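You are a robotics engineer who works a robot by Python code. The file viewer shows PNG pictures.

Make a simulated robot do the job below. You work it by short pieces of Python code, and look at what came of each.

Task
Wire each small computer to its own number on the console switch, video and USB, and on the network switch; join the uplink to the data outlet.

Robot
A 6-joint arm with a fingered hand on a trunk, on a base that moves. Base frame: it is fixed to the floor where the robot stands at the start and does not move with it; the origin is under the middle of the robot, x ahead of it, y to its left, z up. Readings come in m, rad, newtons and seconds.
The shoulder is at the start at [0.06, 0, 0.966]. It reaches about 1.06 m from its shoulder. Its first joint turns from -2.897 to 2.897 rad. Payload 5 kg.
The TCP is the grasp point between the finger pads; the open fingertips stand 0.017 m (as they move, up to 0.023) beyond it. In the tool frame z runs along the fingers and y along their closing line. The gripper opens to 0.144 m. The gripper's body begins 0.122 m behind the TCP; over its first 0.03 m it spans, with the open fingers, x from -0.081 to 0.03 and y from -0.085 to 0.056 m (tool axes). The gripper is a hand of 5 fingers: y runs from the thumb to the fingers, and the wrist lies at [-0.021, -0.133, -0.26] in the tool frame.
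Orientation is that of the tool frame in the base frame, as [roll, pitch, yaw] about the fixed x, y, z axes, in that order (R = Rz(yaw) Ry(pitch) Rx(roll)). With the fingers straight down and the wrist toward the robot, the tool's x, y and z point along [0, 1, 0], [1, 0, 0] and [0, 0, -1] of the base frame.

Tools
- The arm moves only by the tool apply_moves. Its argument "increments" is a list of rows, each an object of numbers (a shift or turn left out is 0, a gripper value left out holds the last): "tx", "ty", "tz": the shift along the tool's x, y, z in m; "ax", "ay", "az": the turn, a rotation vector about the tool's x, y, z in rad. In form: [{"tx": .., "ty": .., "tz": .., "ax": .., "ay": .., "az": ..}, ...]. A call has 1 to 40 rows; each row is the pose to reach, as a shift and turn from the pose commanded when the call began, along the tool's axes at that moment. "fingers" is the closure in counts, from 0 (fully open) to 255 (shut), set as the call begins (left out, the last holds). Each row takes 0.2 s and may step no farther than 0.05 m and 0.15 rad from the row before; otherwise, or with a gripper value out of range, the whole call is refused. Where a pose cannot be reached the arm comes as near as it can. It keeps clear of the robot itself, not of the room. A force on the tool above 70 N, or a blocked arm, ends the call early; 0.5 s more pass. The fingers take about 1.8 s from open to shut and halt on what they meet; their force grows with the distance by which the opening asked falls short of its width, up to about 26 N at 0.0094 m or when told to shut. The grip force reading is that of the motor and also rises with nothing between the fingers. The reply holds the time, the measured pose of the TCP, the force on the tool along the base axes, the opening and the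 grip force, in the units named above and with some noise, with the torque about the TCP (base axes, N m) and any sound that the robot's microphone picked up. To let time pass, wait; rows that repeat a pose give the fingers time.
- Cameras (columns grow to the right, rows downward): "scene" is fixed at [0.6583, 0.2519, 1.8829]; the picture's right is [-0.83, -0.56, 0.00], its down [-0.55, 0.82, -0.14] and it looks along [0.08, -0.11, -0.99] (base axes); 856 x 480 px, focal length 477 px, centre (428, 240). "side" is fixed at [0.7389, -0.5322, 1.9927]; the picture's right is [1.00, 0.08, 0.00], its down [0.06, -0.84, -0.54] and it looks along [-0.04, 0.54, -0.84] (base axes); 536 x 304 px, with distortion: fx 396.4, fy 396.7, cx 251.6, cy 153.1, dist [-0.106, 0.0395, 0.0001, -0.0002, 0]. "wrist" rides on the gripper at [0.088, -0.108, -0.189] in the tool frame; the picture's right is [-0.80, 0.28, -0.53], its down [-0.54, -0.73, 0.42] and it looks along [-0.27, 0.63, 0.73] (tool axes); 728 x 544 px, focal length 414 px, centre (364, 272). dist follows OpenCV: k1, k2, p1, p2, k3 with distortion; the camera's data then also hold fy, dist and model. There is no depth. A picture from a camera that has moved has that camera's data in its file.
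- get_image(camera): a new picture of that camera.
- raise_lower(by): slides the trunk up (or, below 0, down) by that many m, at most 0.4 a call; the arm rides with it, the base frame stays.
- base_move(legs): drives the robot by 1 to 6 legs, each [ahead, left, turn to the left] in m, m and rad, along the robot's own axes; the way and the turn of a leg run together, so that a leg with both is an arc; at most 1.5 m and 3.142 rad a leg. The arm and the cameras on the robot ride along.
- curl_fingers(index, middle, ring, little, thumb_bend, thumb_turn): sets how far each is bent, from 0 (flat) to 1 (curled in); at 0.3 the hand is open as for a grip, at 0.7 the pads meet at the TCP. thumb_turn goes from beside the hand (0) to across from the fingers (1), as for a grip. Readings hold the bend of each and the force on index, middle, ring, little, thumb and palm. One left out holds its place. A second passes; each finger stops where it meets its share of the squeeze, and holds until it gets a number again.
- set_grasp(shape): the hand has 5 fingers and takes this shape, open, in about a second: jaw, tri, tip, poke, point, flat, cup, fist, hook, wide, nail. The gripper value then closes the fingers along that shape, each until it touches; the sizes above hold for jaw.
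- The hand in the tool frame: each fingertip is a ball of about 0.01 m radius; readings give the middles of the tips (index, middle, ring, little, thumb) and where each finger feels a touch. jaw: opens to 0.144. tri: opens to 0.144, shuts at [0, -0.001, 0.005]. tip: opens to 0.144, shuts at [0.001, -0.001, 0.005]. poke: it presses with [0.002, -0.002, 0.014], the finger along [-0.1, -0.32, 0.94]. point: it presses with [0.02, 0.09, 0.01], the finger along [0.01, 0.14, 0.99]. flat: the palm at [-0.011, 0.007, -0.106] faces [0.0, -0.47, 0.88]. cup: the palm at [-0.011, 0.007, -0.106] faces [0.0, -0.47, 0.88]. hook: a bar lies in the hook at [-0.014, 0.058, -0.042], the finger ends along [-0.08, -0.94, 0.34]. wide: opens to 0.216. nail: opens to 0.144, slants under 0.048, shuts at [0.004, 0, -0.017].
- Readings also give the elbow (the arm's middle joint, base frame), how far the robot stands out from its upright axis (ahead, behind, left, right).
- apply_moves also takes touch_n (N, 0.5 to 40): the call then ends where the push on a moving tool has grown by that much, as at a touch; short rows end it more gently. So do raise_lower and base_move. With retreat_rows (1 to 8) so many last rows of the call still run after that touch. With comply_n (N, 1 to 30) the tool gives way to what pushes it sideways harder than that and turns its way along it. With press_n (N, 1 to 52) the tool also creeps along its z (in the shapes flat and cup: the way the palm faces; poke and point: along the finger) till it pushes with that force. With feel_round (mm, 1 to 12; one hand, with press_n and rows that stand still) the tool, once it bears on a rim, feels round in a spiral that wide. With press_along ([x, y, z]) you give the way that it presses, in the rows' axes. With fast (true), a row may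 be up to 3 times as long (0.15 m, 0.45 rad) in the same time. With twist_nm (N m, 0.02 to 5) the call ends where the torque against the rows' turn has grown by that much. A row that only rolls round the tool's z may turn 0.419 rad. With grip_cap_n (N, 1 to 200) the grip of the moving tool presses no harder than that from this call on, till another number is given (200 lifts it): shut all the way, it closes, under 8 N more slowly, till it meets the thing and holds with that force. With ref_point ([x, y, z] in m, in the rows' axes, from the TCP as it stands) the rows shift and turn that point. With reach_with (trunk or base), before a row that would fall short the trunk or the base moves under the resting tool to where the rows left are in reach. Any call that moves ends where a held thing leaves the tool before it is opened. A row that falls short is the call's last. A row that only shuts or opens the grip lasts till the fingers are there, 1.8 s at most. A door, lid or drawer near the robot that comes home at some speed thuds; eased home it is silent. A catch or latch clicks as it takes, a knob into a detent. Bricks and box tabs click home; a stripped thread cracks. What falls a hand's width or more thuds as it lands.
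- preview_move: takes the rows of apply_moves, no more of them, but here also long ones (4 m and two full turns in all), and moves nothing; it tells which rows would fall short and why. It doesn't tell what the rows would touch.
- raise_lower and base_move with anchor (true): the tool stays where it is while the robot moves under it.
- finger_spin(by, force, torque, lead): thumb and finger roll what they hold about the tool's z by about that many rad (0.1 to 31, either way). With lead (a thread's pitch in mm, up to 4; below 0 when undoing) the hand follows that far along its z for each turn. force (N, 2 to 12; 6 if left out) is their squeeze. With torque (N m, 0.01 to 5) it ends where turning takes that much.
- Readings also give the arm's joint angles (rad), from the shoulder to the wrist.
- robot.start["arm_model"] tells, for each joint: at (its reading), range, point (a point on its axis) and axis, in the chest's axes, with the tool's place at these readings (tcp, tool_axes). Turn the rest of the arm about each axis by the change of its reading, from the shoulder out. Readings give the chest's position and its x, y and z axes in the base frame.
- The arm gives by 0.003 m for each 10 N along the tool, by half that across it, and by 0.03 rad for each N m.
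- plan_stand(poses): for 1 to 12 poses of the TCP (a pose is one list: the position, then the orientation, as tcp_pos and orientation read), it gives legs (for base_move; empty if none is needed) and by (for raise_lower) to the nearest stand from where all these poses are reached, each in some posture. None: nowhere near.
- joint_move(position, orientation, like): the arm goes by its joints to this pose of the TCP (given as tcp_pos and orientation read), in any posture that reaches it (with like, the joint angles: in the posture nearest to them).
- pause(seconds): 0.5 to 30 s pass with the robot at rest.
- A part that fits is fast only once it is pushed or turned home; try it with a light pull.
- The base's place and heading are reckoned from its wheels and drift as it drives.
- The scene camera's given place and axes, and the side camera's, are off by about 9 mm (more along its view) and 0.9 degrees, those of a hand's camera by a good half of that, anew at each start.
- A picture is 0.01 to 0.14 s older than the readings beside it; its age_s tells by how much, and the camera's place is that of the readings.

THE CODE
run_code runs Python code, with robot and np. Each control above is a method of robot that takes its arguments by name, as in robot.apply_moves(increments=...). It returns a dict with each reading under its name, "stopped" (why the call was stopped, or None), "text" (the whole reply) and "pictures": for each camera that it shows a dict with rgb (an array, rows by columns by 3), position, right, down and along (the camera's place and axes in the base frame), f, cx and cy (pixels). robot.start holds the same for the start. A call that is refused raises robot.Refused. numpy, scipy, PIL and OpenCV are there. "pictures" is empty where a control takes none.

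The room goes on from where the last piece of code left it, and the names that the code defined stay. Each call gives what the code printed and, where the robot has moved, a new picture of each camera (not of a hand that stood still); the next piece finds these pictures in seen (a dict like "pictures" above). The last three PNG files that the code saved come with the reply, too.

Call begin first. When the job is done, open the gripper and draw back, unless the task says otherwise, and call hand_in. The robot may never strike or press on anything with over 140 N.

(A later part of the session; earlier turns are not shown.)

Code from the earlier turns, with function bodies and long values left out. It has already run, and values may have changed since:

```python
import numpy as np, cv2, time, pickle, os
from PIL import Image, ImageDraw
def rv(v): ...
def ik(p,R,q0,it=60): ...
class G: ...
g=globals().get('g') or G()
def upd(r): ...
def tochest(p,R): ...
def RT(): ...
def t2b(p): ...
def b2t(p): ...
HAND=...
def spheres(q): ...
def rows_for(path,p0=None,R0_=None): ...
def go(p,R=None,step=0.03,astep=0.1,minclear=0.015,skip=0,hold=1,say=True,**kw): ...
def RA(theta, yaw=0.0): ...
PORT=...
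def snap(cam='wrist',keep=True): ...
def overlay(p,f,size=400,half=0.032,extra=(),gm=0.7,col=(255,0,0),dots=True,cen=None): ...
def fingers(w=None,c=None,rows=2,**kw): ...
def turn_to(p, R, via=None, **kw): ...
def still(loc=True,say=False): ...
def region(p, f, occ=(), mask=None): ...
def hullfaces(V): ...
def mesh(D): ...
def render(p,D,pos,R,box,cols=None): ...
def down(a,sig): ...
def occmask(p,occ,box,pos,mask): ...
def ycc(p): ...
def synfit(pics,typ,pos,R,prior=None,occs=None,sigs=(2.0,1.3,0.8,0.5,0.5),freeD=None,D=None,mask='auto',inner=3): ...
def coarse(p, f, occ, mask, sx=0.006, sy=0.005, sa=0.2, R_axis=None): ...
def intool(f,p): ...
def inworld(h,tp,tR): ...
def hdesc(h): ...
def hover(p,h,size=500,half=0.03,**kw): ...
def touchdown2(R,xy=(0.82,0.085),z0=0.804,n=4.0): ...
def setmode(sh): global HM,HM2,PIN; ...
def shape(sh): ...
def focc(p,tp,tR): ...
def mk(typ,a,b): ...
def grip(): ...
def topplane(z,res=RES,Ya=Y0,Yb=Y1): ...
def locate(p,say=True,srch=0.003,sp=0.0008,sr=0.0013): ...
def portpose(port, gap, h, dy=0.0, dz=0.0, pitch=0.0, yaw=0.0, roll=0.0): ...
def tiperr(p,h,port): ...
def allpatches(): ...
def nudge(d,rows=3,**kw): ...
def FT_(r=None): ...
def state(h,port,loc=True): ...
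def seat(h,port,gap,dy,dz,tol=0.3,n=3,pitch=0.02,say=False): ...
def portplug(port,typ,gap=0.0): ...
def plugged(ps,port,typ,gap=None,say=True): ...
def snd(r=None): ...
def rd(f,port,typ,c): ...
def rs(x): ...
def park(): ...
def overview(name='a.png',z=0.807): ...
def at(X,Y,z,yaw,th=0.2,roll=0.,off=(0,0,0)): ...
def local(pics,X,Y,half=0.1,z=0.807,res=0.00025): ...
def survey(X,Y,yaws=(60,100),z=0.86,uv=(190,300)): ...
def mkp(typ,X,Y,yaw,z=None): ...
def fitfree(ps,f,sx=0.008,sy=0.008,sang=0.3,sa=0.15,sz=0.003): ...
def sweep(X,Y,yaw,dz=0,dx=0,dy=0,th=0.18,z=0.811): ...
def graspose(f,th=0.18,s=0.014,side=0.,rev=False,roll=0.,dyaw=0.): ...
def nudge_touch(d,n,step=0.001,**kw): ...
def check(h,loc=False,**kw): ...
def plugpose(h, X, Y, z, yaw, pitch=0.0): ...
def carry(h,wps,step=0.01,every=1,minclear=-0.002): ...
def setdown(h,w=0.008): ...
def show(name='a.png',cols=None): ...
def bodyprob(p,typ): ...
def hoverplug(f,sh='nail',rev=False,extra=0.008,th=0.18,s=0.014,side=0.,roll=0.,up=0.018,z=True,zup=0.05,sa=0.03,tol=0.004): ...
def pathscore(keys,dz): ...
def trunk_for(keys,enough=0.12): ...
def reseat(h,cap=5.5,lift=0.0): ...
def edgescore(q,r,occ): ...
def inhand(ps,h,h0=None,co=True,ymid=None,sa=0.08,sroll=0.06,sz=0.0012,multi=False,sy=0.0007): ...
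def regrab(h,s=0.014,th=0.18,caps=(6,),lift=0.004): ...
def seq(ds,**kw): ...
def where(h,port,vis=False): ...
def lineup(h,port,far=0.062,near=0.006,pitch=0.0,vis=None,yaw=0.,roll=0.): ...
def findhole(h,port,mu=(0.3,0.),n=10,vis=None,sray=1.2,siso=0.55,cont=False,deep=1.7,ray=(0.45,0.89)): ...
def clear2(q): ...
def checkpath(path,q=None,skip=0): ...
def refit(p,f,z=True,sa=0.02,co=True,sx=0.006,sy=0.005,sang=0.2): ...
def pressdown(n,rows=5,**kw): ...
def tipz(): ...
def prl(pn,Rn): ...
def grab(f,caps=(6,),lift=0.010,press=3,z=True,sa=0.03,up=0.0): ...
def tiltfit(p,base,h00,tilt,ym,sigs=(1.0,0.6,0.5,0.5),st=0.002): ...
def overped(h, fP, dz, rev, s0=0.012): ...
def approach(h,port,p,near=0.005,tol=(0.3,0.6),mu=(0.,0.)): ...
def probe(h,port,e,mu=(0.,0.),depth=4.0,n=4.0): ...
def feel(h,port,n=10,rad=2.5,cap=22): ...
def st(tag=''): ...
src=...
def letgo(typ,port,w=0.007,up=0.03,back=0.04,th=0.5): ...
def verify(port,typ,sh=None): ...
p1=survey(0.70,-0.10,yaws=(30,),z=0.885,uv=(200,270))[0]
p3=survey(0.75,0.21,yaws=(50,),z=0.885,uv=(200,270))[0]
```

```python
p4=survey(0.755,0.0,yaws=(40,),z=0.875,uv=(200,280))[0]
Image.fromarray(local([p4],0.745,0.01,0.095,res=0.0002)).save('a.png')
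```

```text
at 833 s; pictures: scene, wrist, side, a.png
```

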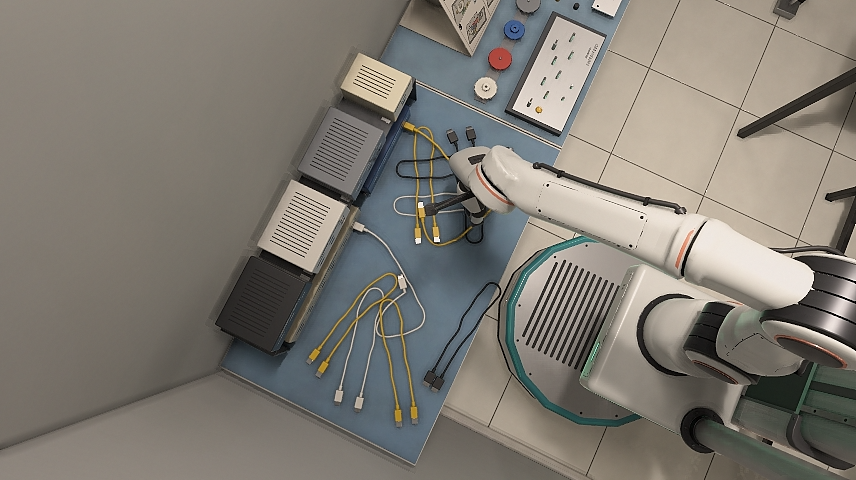

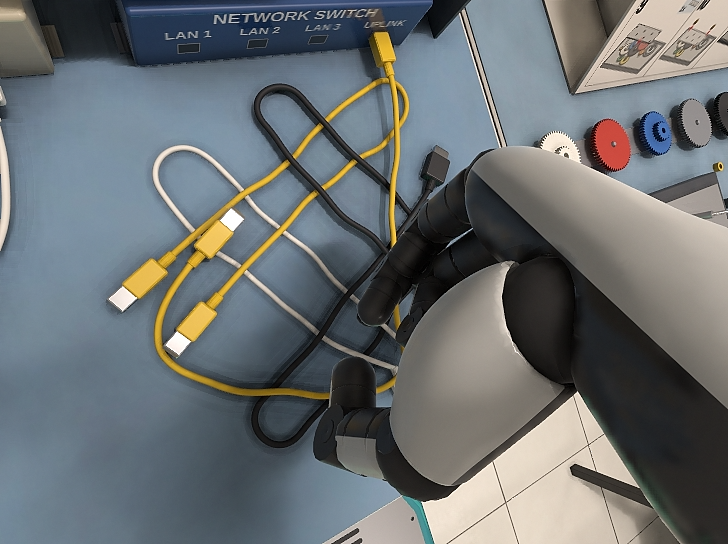

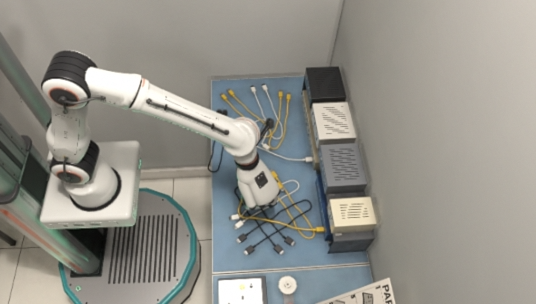

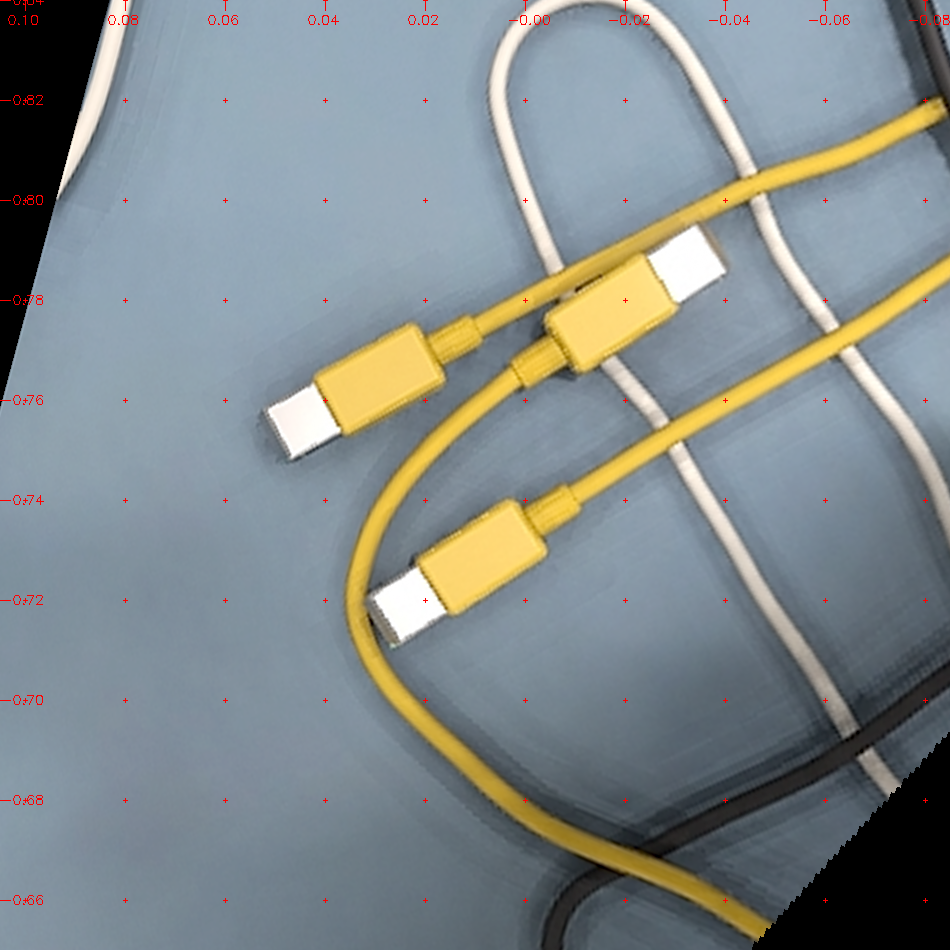

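```python
g.ims=[]
go(g.p+[0,0,0.06],say=False)
upd(robot.set_grasp(shape='point')); g.shape='point'; print(g.r['fingertips'])
FP=np.array(g.r['fingertips'][0])
def fat(X,Y,z,yaw,roll=-0.28,th=0.1):
    R=RA(th,np.radians(yaw))@rv([roll,0,0]); return t2b((X,Y,z))-R@FP,R
tp,tR=fat(0.7765,-0.016,0.845,35)
for t in g.r['fingertips']: print(b2t(tp+tR@np.array(t)))
q,e=ik(*tochest(tp,tR),g.q); print(q,e,clear2(q))
for c,r_,n in spheres(q)[6:]: print(n,b2t(c),r_)
```

```text
[[0.0194, 0.0903, -0.001], [-0.0127, -0.0107, -0.0795], [-0.0355, -0.0158, -0.0818], [-0.0548, -0.0161, -0.0875], [0.0272, 0.0473, -0.0391]]
[ 0.7765 -0.016   0.845 ]
[0.6783 0.0602 0.8891]
[0.6565 0.0517 0.8876]
[0.6393 0.0419 0.8911]
[0.7511 0.0295 0.8704]
[-0.471   0.3832  0.      2.1561 -1.6242  1.0969  2.2144] 3.282290376917644e-08 [(np.float64(0.0125), 'hand(0.003, -0.054, -0.025)', 'table'), (np.float64(0.0424), 'hand(-0.019, 0.0, -0.042)', 'table')]
hand(0.012, -0.045, -0.11) [0.6731 0.1071 0.9113] 0.024
hand(0.018, 0.047, -0.118) [0.7247 0.038  0.9448] 0.015
hand(-0.019, 0.046, -0.045) [0.7113 0.0052 0.871 ] 0.014
hand(-0.019, 0.0, -0.042) [0.6877 0.0416 0.8555] 0.012
hand(-0.045, 0.032, -0.052) [0.6811 0.0028 0.8713] 0.014
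hand(-0.042, -0.008, -0.055) [0.6617 0.0372 0.8634] 0.012
hand(-0.068, 0.016, -0.067) [0.6503 0.0051 0.8789] 0.013
hand(-0.062, -0.012, -0.07) [0.6397 0.0315 0.8747] 0.011
hand(-0.07, 0.027, -0.124) [0.641  0.0049 0.9363] 0.014
hand(-0.022, 0.01, -0.135) [0.6685 0.0478 0.9469] 0.04
hand(-0.02, -0.05, -0.16) [0.6325 0.1014 0.9545] 0.04
hand(0.088, -0.115, -0.197) [0.6774 0.2216 0.9828] 0.028
hand(0.04, -0.11, -0.21) [0.6378 0.1924 0.9918] 0.015
j7 [0.5992 0.1414 0.9854] 0.048
w [0.5641 0.1846 1.0272] 0.048
j6 [0.5637 0.1848 1.0273] 0.048
w56 [0.5637 0.1848 1.0273] 0.048
fore [0.3273 0.0661 1.3433] 0.055
fore [0.3746 0.0898 1.2801] 0.055
fore [0.4219 0.1136 1.2169] 0.055
fore [0.4691 0.1373 1.1537] 0.055
fore [0.5164 0.1611 1.0905] 0.055
upper [0.2263 0.0154 1.1333] 0.075
upper [0.276  0.0404 1.2367] 0.075
upper [0.3273 0.0661 1.3433] 0.075
at 835 s; pictures: scene, wrist, side
```

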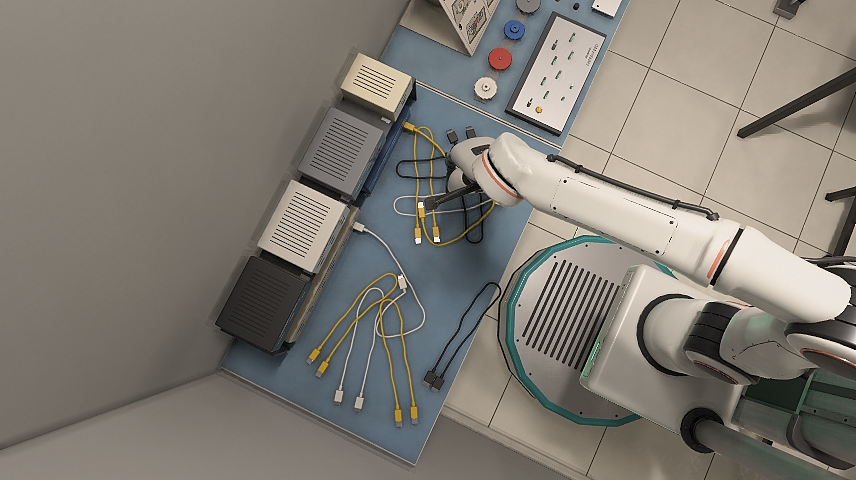

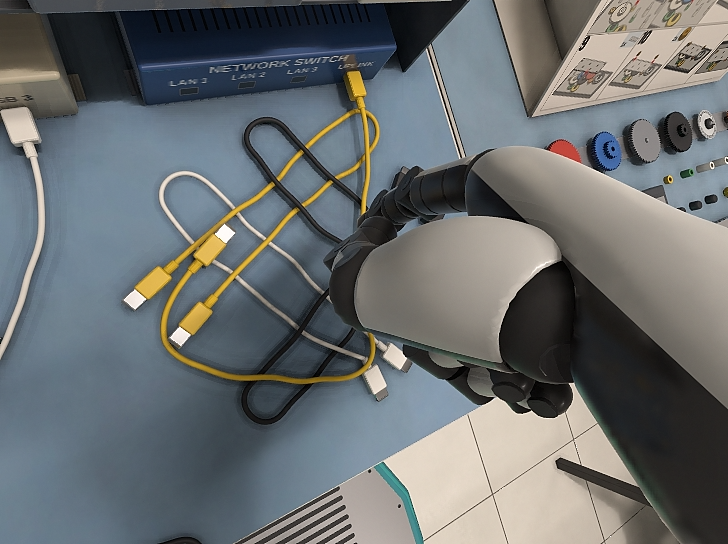

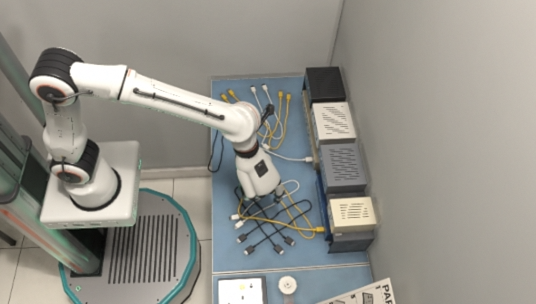

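```python
src=r'''
HPOINT=[((0.0194,0.0903,-0.001),0.0095),((0.019,0.086,-0.03),0.011),((0.027,0.047,-0.039),0.0115),((0.028,0.015,-0.047),0.014),((0.018,0.07,-0.075),0.013),((0.02,-0.03,-0.075),0.02)]
FP=np.array([0.0194,0.0903,-0.001])
def pointshape():
    upd(robot.set_grasp(shape='point')); g.shape='point'; HAND[:6]=HPOINT
def fat(X,Y,z,yaw,roll=-0.28,th=0.1):
    R=RA(th,np.radians(yaw))@rv([roll,0,0]); return t2b((X,Y,z))-R@FP,R
def fpos(): return b2t(g.p+g.R@FP)
def slide(pts,step=0.005,**kw):
    # move the fingertip through bench points (X,Y) or (X,Y,z), the hand's turn unchanged
    cur=fpos(); rows=[]; a=cur.copy(); path=[]
    for q in pts:
        b=np.r_[q,a[2]][:3]; n=int(max(1,np.ceil(np.linalg.norm(b-a)/step)))
        path+=[(g.p+RT()@(a+(b-a)*k/n-cur),g.R) for k in range(1,n+1)]; a=b
    c=checkpath(path); assert c['err']<0.002 and c['lim']>0 and c['clear'][0]>-0.01,c
    while path:
        r=upd(robot.apply_moves(increments=rows_for(path[:38]),**kw)); path=path[38:]
        if r['stopped']: print('STOP',r['stopped']); break
    return r
def DOWN(): return [float(a) for a in g.R.T@np.array([0,0,-1.])]
'''
open('lib21.py','w').write(src); exec(src); HAND[:6]=HPOINT
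turn_to(*fat(0.7765,-0.0165,0.86,35),say=False,minclear=0.005); go(*fat(0.7765,-0.0165,0.828,35),minclear=0.0,say=False)
nudge_touch([0,0,-0.010],2.5); print(fpos(),tipz())
slide([(0.760,0.009)],step=0.004,press_n=2.5,press_along=DOWN()); print(fpos(),tipz())
g.ims=[Image.fromarray(snap()['rgb'])]
slide([(0.744,0.034),(0.735,0.05)],step=0.004,press_n=2.5,press_along=DOWN()); print(fpos(),tipz())
g.ims.append(Image.fromarray(snap()['rgb'])); show()
```

```text
[ 0.775  -0.0178  0.8234] t 841.4 ballz [21.3 44.1] touch-tip [[-0.7, -4.3, 6.9], None] ff 2.2 0.0 F [ 0.1 -1.3  1.7] w 0.1364
[0.7617 0.0101 0.822 ] t 843.4 ballz [18.9 43. ] touch-tip [[-0.6, -1.6, 8.7], None] ff 0.8 0.1 F [0.8 0.5 1.1] w 0.1364
[0.7339 0.0505 0.8111] t 846.5 ballz [ 8.6 32.3] touch-tip [None, None] ff 0.0 0.0 F [-0.7 -0.3 -1.3] w 0.1364
at 846 s; pictures: scene, wrist, side, a.png
```

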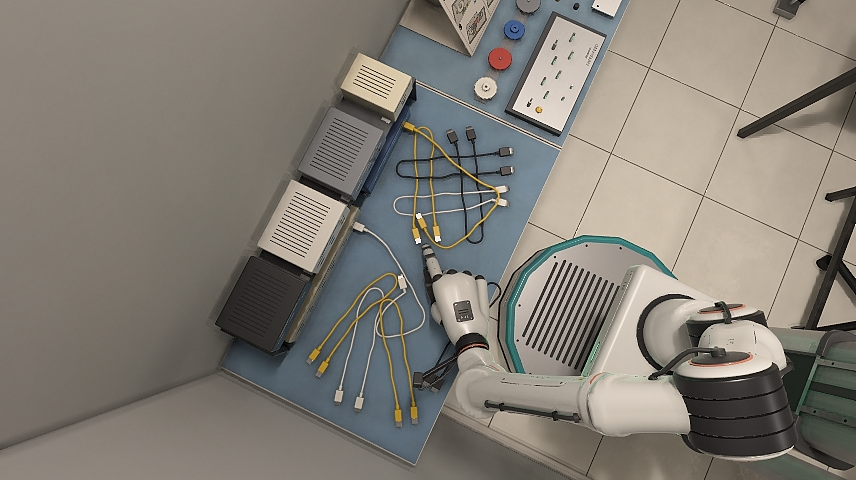

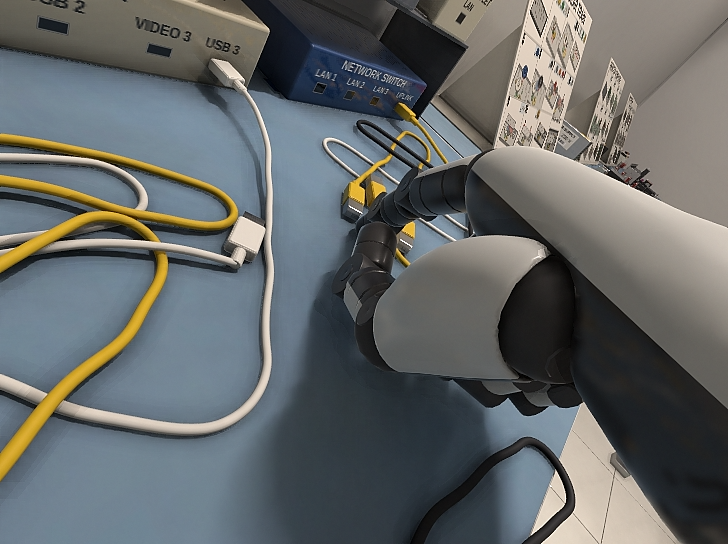

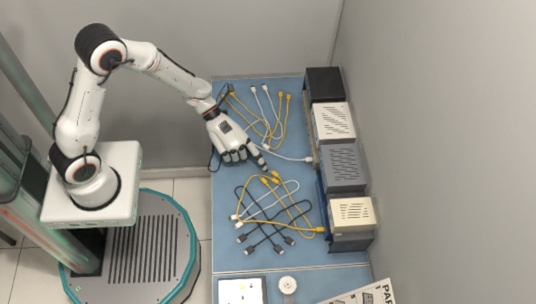

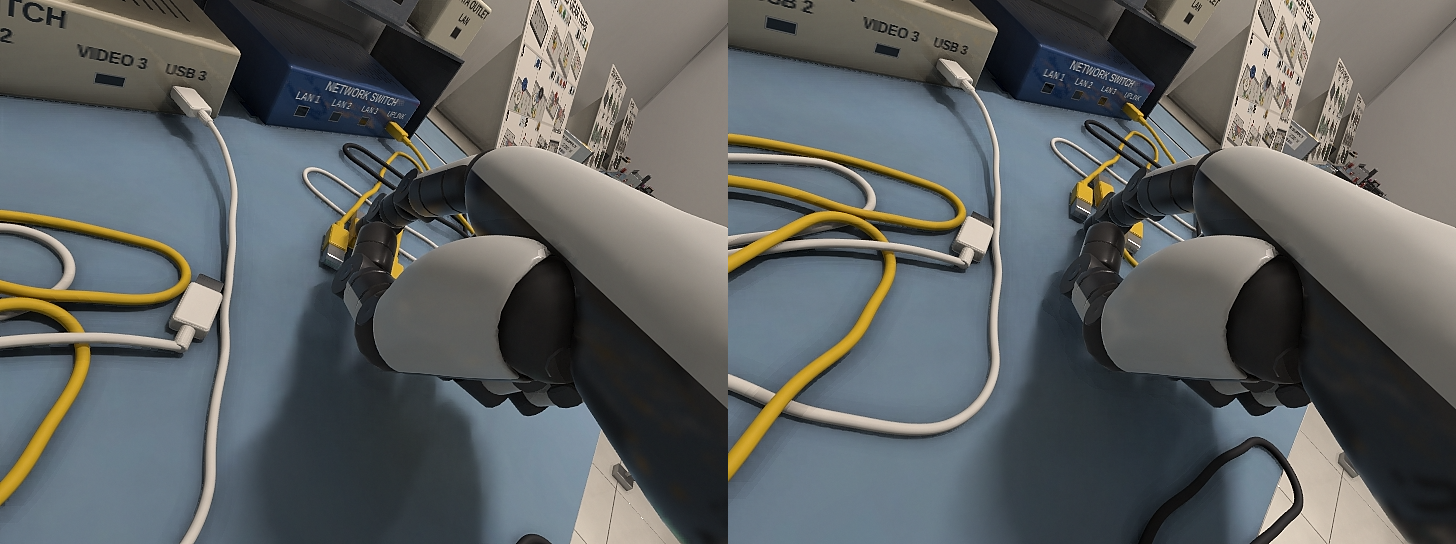

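```python
go(g.p+[0,0,0.06],minclear=-0.01,say=False)
p4=survey(0.755,0.0,yaws=(40,),z=0.885,uv=(200,280))[0]
Image.fromarray(local([p4],0.745,0.01,0.095,res=0.0002)).save('a.png')
```

```text
at 851 s; pictures: scene, wrist, side, a.png
```

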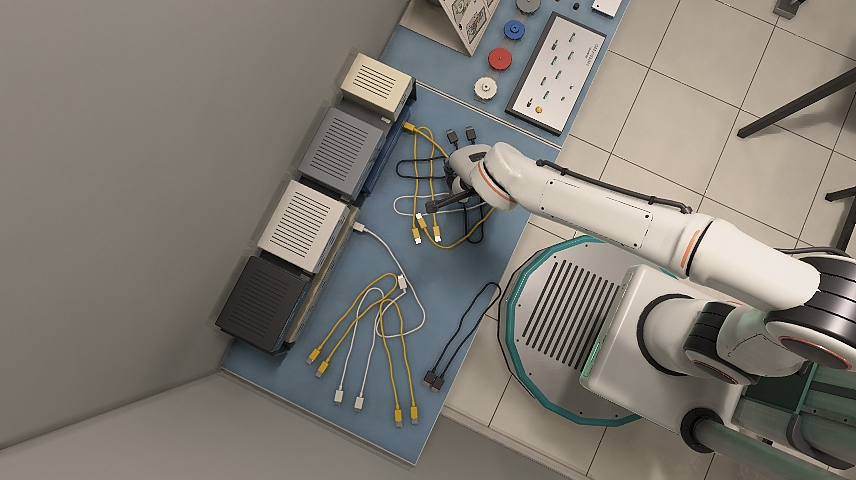

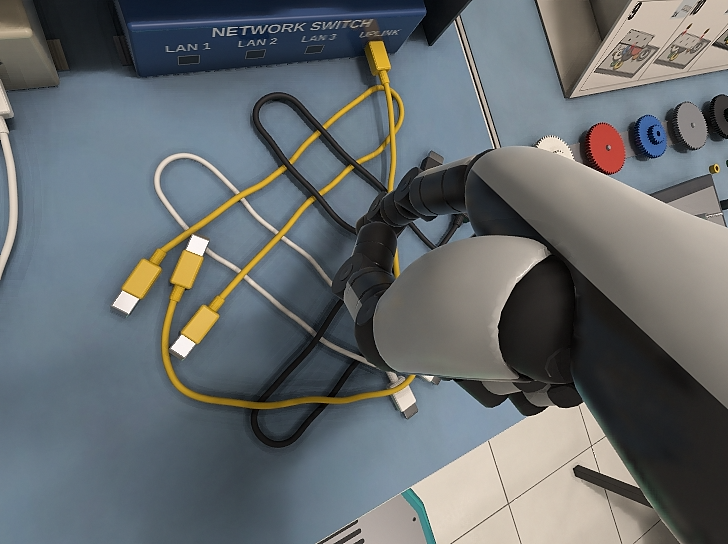

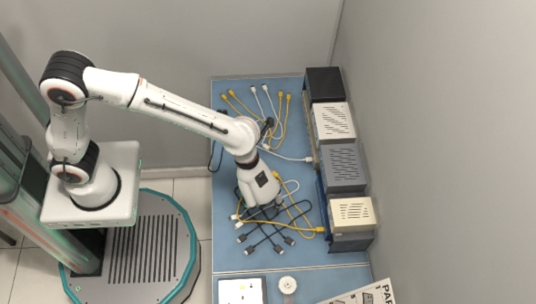

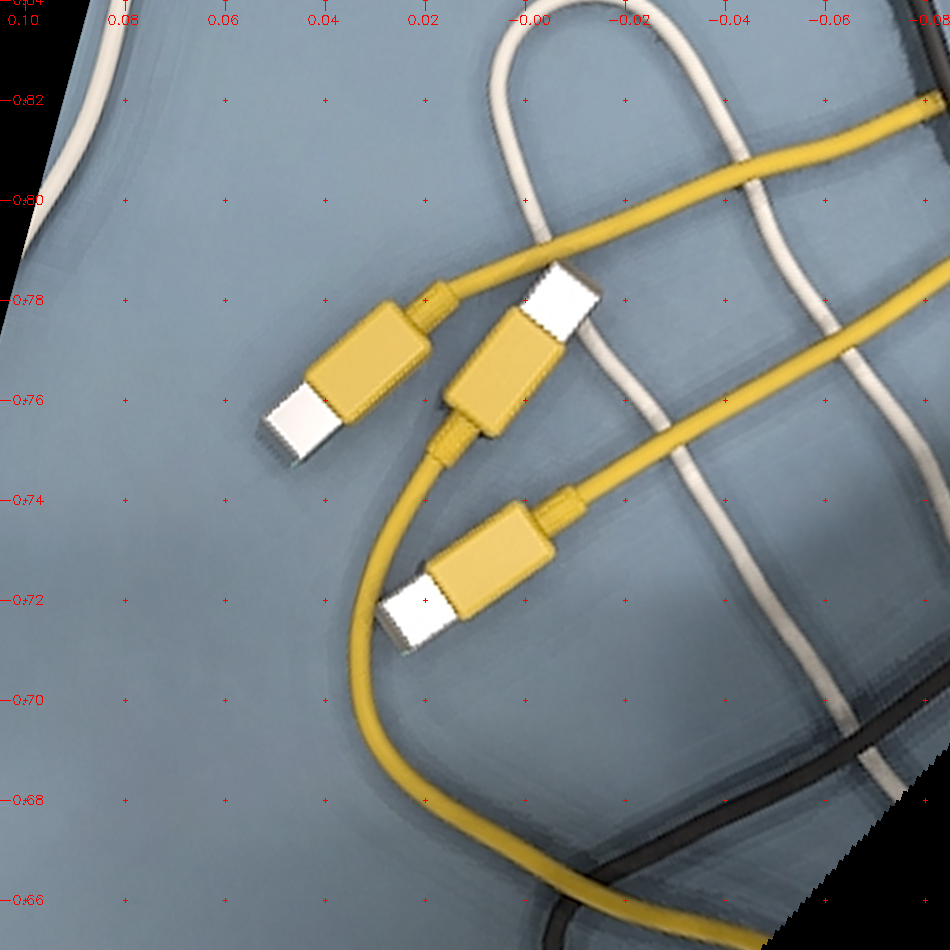

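```python
src=r'''
def fdown(X,Y,yaw=35,roll=-0.1,lift=0.0008):
    if fpos()[2]<0.845: go(g.p+[0,0,0.85-fpos()[2]],minclear=-0.02,say=False)
    turn_to(*fat(X,Y,0.855,yaw,roll),say=False,minclear=0.005); go(*fat(X,Y,0.816,yaw,roll),minclear=0.0,step=0.01,say=False)
    nudge_touch([0,0,-0.010],2.5); z=fpos()[2]; print('finger down',fpos(),FT_().round(1))
    nudge([0,0,lift+0.0005])
def fup(dz=0.05): go(g.p+[0,0,dz],minclear=-0.02,step=0.01,say=False)
'''
open('lib21.py','a').write(src); exec(src)
fdown(0.697,0.008); slide([(0.685,0.04),(0.655,0.075),(0.628,0.098)],step=0.006,touch_n=6); print(fpos(),FT_()); slide([(0.636,0.088)]); fup(0.06)
p4=survey(0.70,0.04,yaws=(40,),z=0.885,uv=(200,280))[0]
Image.fromarray(local([p4],0.70,0.04,0.11,res=0.00025)).save('a.png')
```

```text
finger down [0.6984 0.0087 0.8099] [-0.1  0.3  1. ]
[0.6281 0.0975 0.8104] [0.3843 0.5498 0.7   ]
at 869 s; pictures: scene, wrist, side, a.png
```

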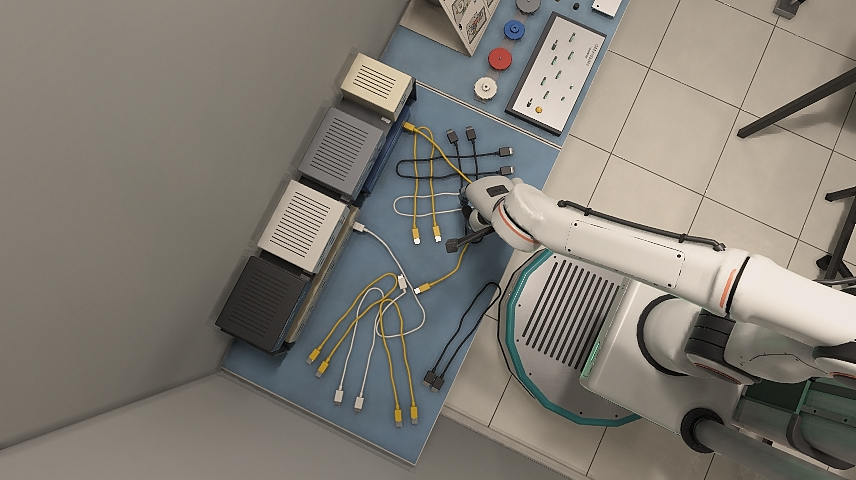

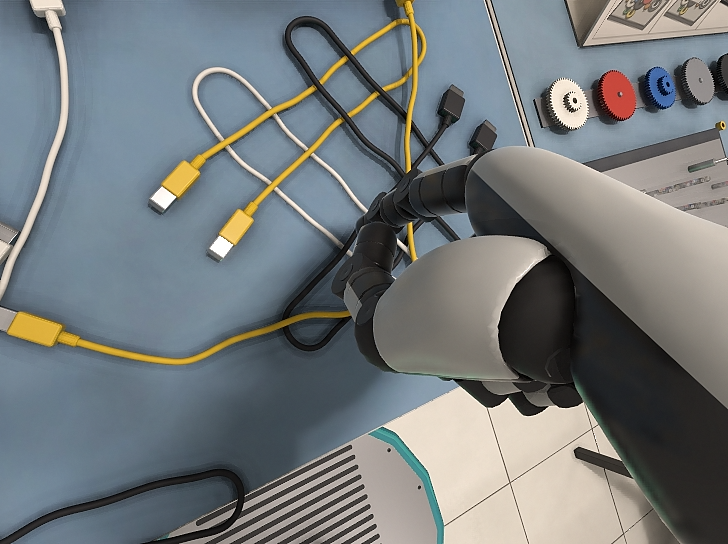

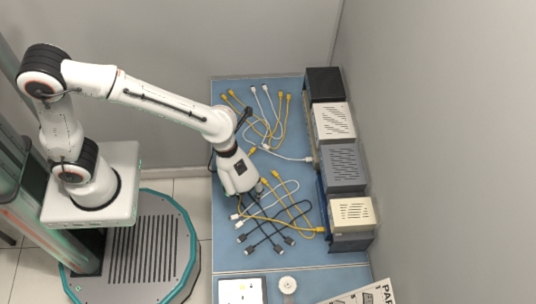

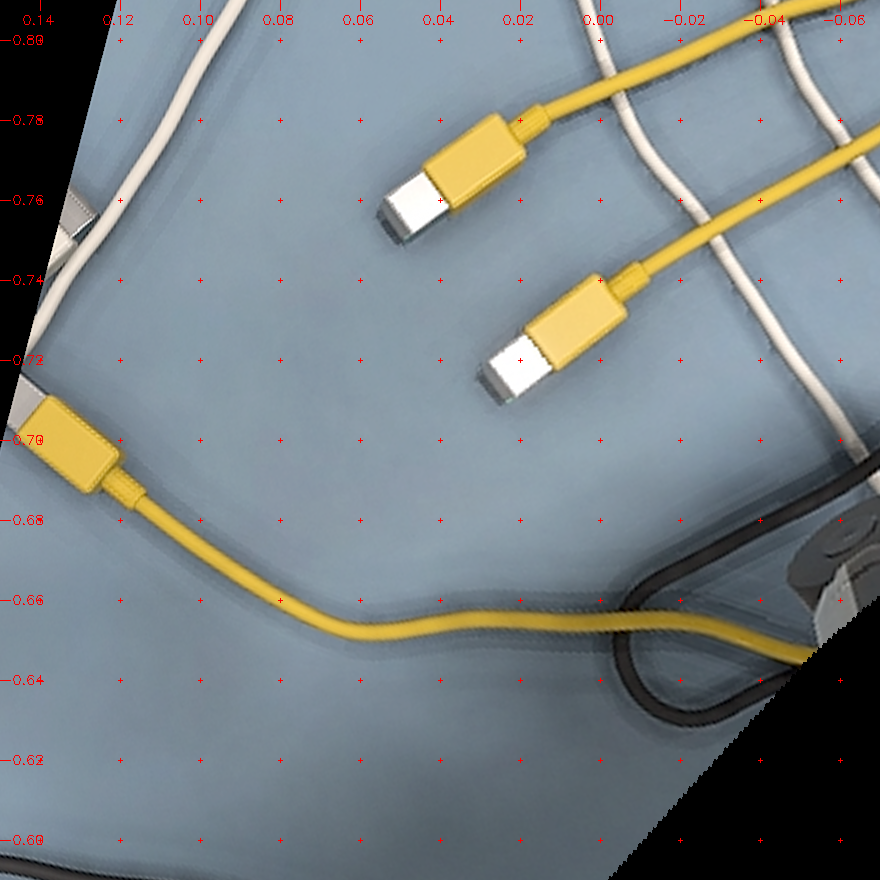

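```python
g.ims=[]
f=mkp('Y',0.707,0.141,55); tp,tR=graspose(f,0.22,0.014)
print(trunk_for([(tp+[0,0,0.05],tR),(tp,tR),at(0.64,-0.15,0.98,20),at(0.64,-0.31,1.08,0),at(0.88,-0.19,0.935,0)]))
f=hoverplug(f,th=0.22,s=0.0145,tol=0.007)
h=grab(f,caps=(5,10),lift=0.015); show()
```

```text
0.21756390469002707
hover Y pos [0.7057 0.1413 0.806 ] yaw/pitch/roll [50.1 -0.3  1.3] n 1 rms 0.19 sd [0.15 0.14 0.28] moved 0.0013 0.09 edge 60 loc (28, 0.39, array([ 0.2, -0.3,  0. ,  0.2,  0. , -0.6])) w 0.0227
down t 880.9 ballz [8.5 9.7] touch-tip [[-7.3, -7.7, 9.0], [-6.0, 9.9, 9.6]] ff 0.5 3.5 F [0.2 0.1 2.8] w 0.0226 [0.5, 0.0, 0.0, 0.1, 3.5, 0.0]
height fix 0.0005
open  Y tilt 12.2 yaw -0.2 roll 2.4 pinch(mm) [-13.3  -0.6   4.5] tip [28.2 -0.9 -7. ] rms 0.30 sd [0.13 0.15 0.27 0.72 0.83 0.54]
shut  Y tilt 11.6 yaw -4.2 roll 3.0 pinch(mm) [-13.3  -0.8   4.5] tip [28.1 -3.  -7.3] rms 0.29 sd [0.15 0.21 0.32 0.77 0.75 0.49] 
 t 883.5 ballz [ 9.1 10.6] touch-tip [[0.8, -7.7, -0.8], [-0.9, 9.4, 3.4]] ff 4.6 7.1 F [-0.4  0.3  1.8] w 0.0092
held  Y tilt 11.1 yaw -5.0 roll 2.7 pinch(mm) [-13.4  -0.8   4.6] tip [28.2 -3.3 -7.5] rms 0.30 sd [0.2  0.28 0.42 0.8  0.74 0.51] ff 4.0 4.0 w 0.0095
t 885.2 ballz [21.5 23.5] touch-tip [[-1.8, -8.3, -0.4], [-0.7, 9.6, 1.0]] ff 4.0 4.0 F [-0.2 -0.5 -0.1] w 0.0095
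at 885 s; pictures: scene, wrist, side, a.png
```

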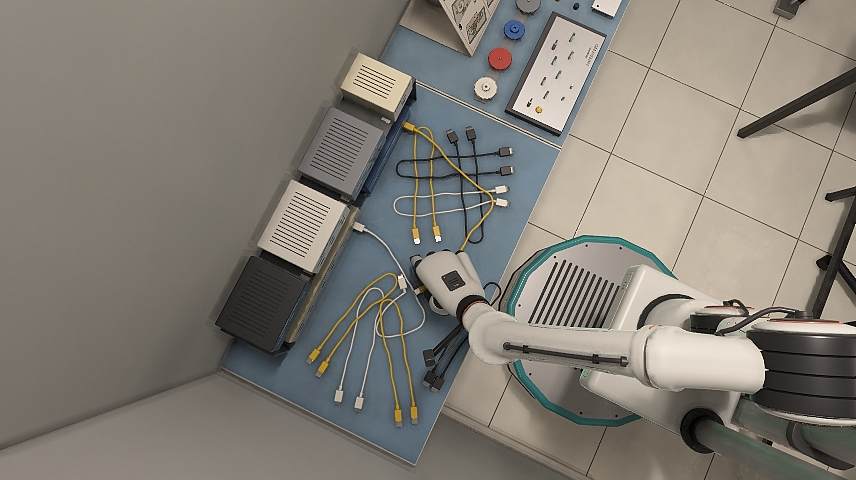

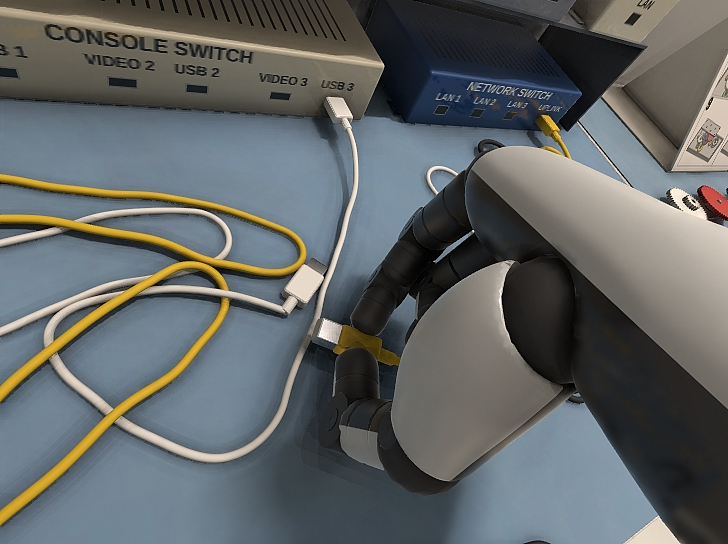

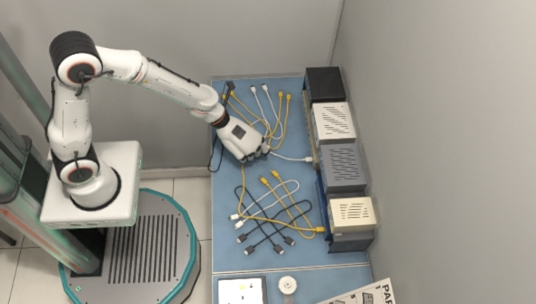

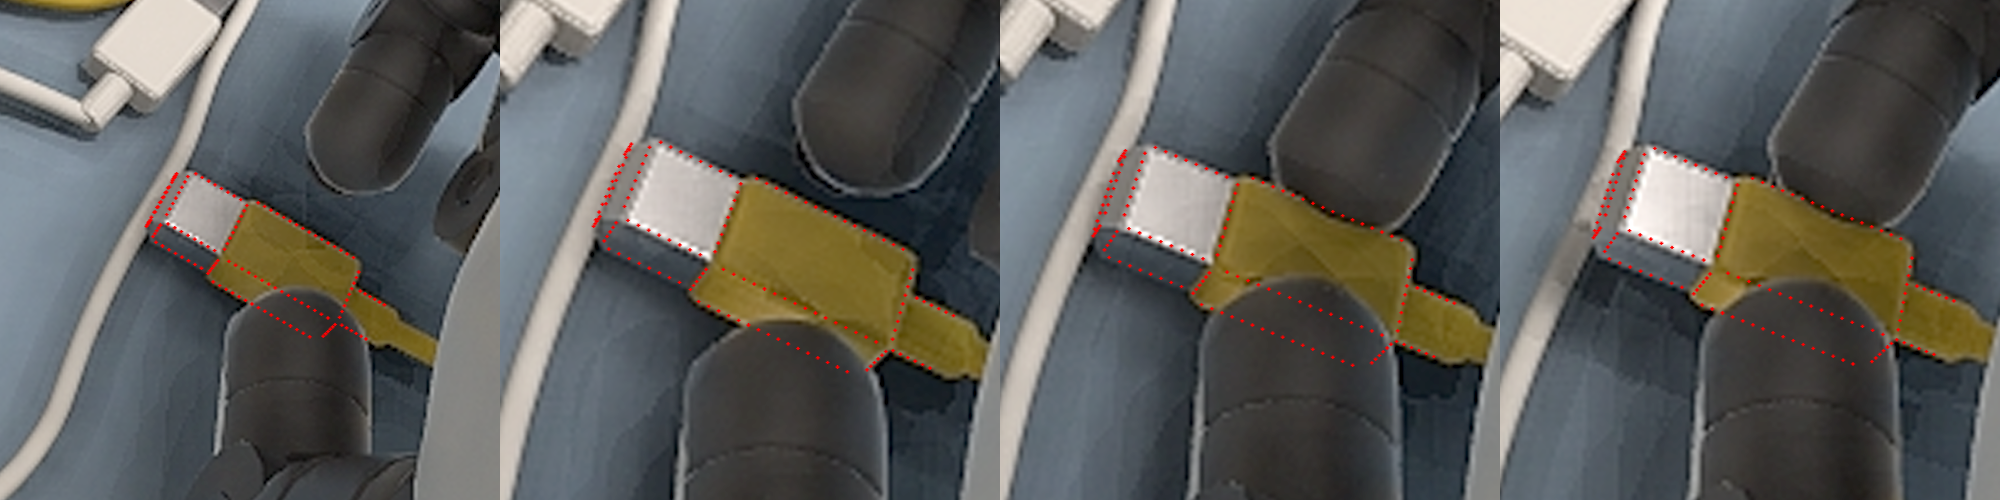

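```python
g.ims=[]
for c in (12,15):
    fingers(c=255,rows=4,grip_cap_n=c); print(c,tipz(),g.r['finger_force'],snd())
h=check(h); show()
```

```text
12 t 886.1 ballz [20.6 23.4] touch-tip [[0.7, -9.0, -1.3], [0.9, 9.8, 0.0]] ff 4.8 4.7 F [-0.1  0.3 -0.2] w 0.0088 5.3 []
15 t 887.0 ballz [22.4 23.4] touch-tip [[-0.3, -7.4, 0.4], [0.7, 10.2, 0.8]] ff 6.2 6.2 F [-0.   0.1 -0.1] w 0.0091 7.1 []
held  Y tilt 11.1 yaw -3.8 roll 4.7 pinch(mm) [-13.5  -1.1   4.2] tip [28.4 -3.2 -7.9] rms 0.36 sd [0.2  0.28 0.42 0.81 0.75 0.52] ff 6.2 6.1 w 0.0091
at 888 s; pictures: scene, wrist, side, a.png
```

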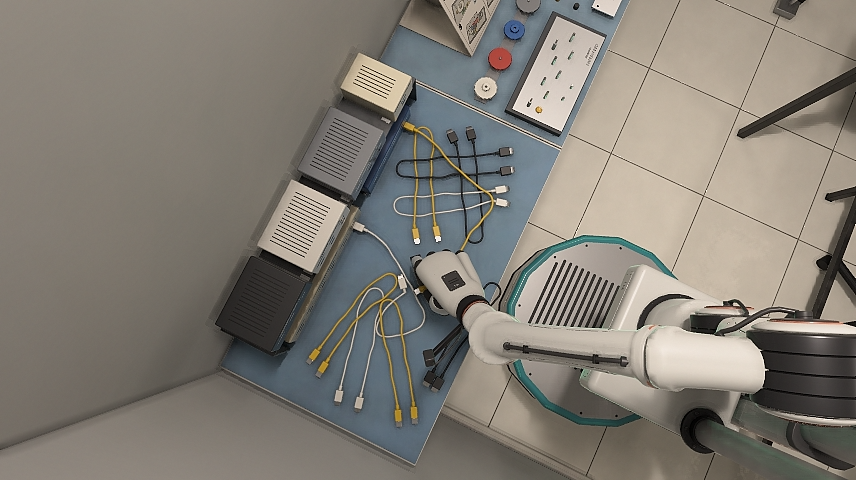

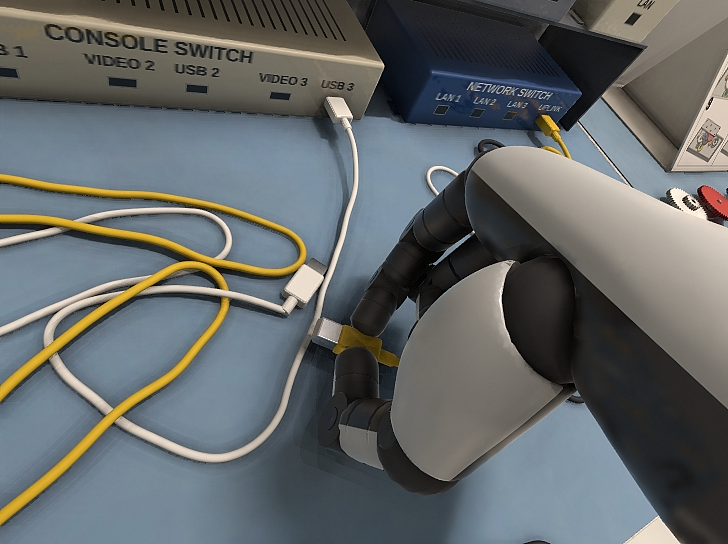

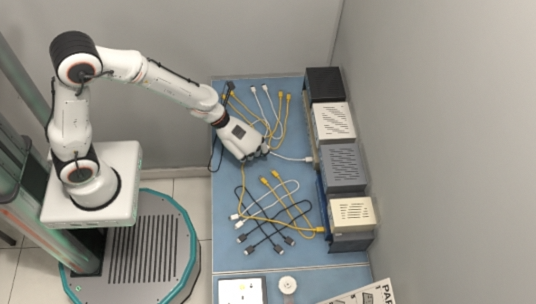

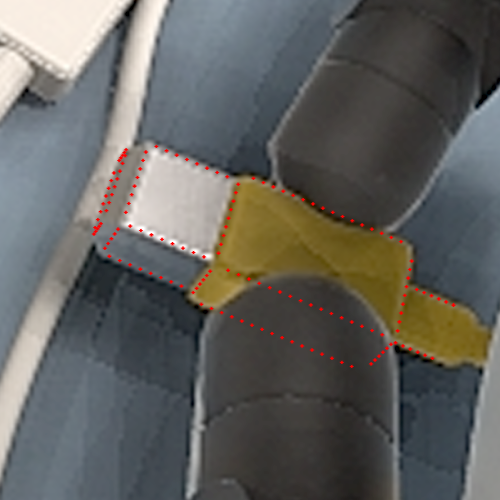

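```python
src=r'''
def squeeze(n):
    # set the cap so that the fingers press with about n newtons
    for it in range(2):
        ff=0.5*(g.r['finger forces'][0]+g.r['finger forces'][4])
        if abs(ff-n)<0.15*n or ff<0.5: break
        g.cap=float(np.clip(g.cap*n/ff,3,26)); fingers(c=255,rows=3,grip_cap_n=g.cap)
    print('cap %.1f'%g.cap,tipz())
def freeze(h):
    h=dict(h); h.pop('h0',None); h['h0']=dict(h); return h
def carry(h,wps,step=0.012,astep=0.07,minclear=-0.002,pic=False):
    w0=g.r['width']
    for k,wp in enumerate(wps):
        r=go(*plugpose(h,*wp),step=step,astep=astep,minclear=minclear,say=False,hold=0)
        print(' ',wp,tipz())
        if pic: g.ims.append(hover(snap(keep=False),h['h0'],size=400))
        if r['stopped']: print('STOP',r['stopped']); g.lost=True; return h
        if g.r['width']<w0-0.0011 or g.r['finger forces'][0]<1: print('GRIP CHANGED'); g.lost=True; return h
    g.lost=False; return h
'''
open('lib21.py','a').write(src); exec(src); g.cap=15
g.ims=[]; squeeze(9); h=check(h); h=freeze(h)
h=carry(h,[(0.70,0.10,0.85,50),(0.69,0.0,0.92,40),(0.67,-0.14,1.02,15),(0.66,-0.30,1.10,0)],pic=True); show()
```

```text
cap 22.0 t 888.2 ballz [20.7 23.4] touch-tip [[1.1, -8.8, 0.1], [-0.3, 10.5, 0.8]] ff 8.3 8.2 F [ 0.3  0.1 -0.4] w 0.0079
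held  Y tilt 11.4 yaw -4.9 roll 5.0 pinch(mm) [-13.1  -0.4   5.1] tip [27.8 -3.  -6.9] rms 0.26 sd [0.21 0.3  0.46 1.04 0.85 0.6 ] ff 8.4 8.5 w 0.008
  (0.7, 0.1, 0.85, 50) t 890.3 ballz [53.8 53.8] touch-tip [[0.3, -8.5, -1.0], [0.4, 8.5, 1.2]] ff 8.4 8.5 F [-0.4 -1.7 -1.8] w 0.008
  (0.69, 0.0, 0.92, 40) t 892.8 ballz [123.3 123.2] touch-tip [[0.9, -7.3, -0.7], [0.3, 9.5, 1.6]] ff 8.5 8.7 F [-0.1 -0.3  0.5] w 0.0078
  (0.67, -0.14, 1.02, 15) t 896.5 ballz [224.2 224. ] touch-tip [[0.6, -6.8, -0.6], [-1.2, 8.3, 0.6]] ff 8.6 8.5 F [ 0.   0.  -0.2] w 0.0078
  (0.66, -0.3, 1.1, 0) t 899.9 ballz [305.8 305.6] touch-tip [[0.7, -7.1, -1.4], [0.1, 9.3, 0.5]] ff 8.5 8.7 F [ 0.3 -0.9 -0.4] w 0.0078
at 900 s; pictures: scene, wrist, side, a.png
```

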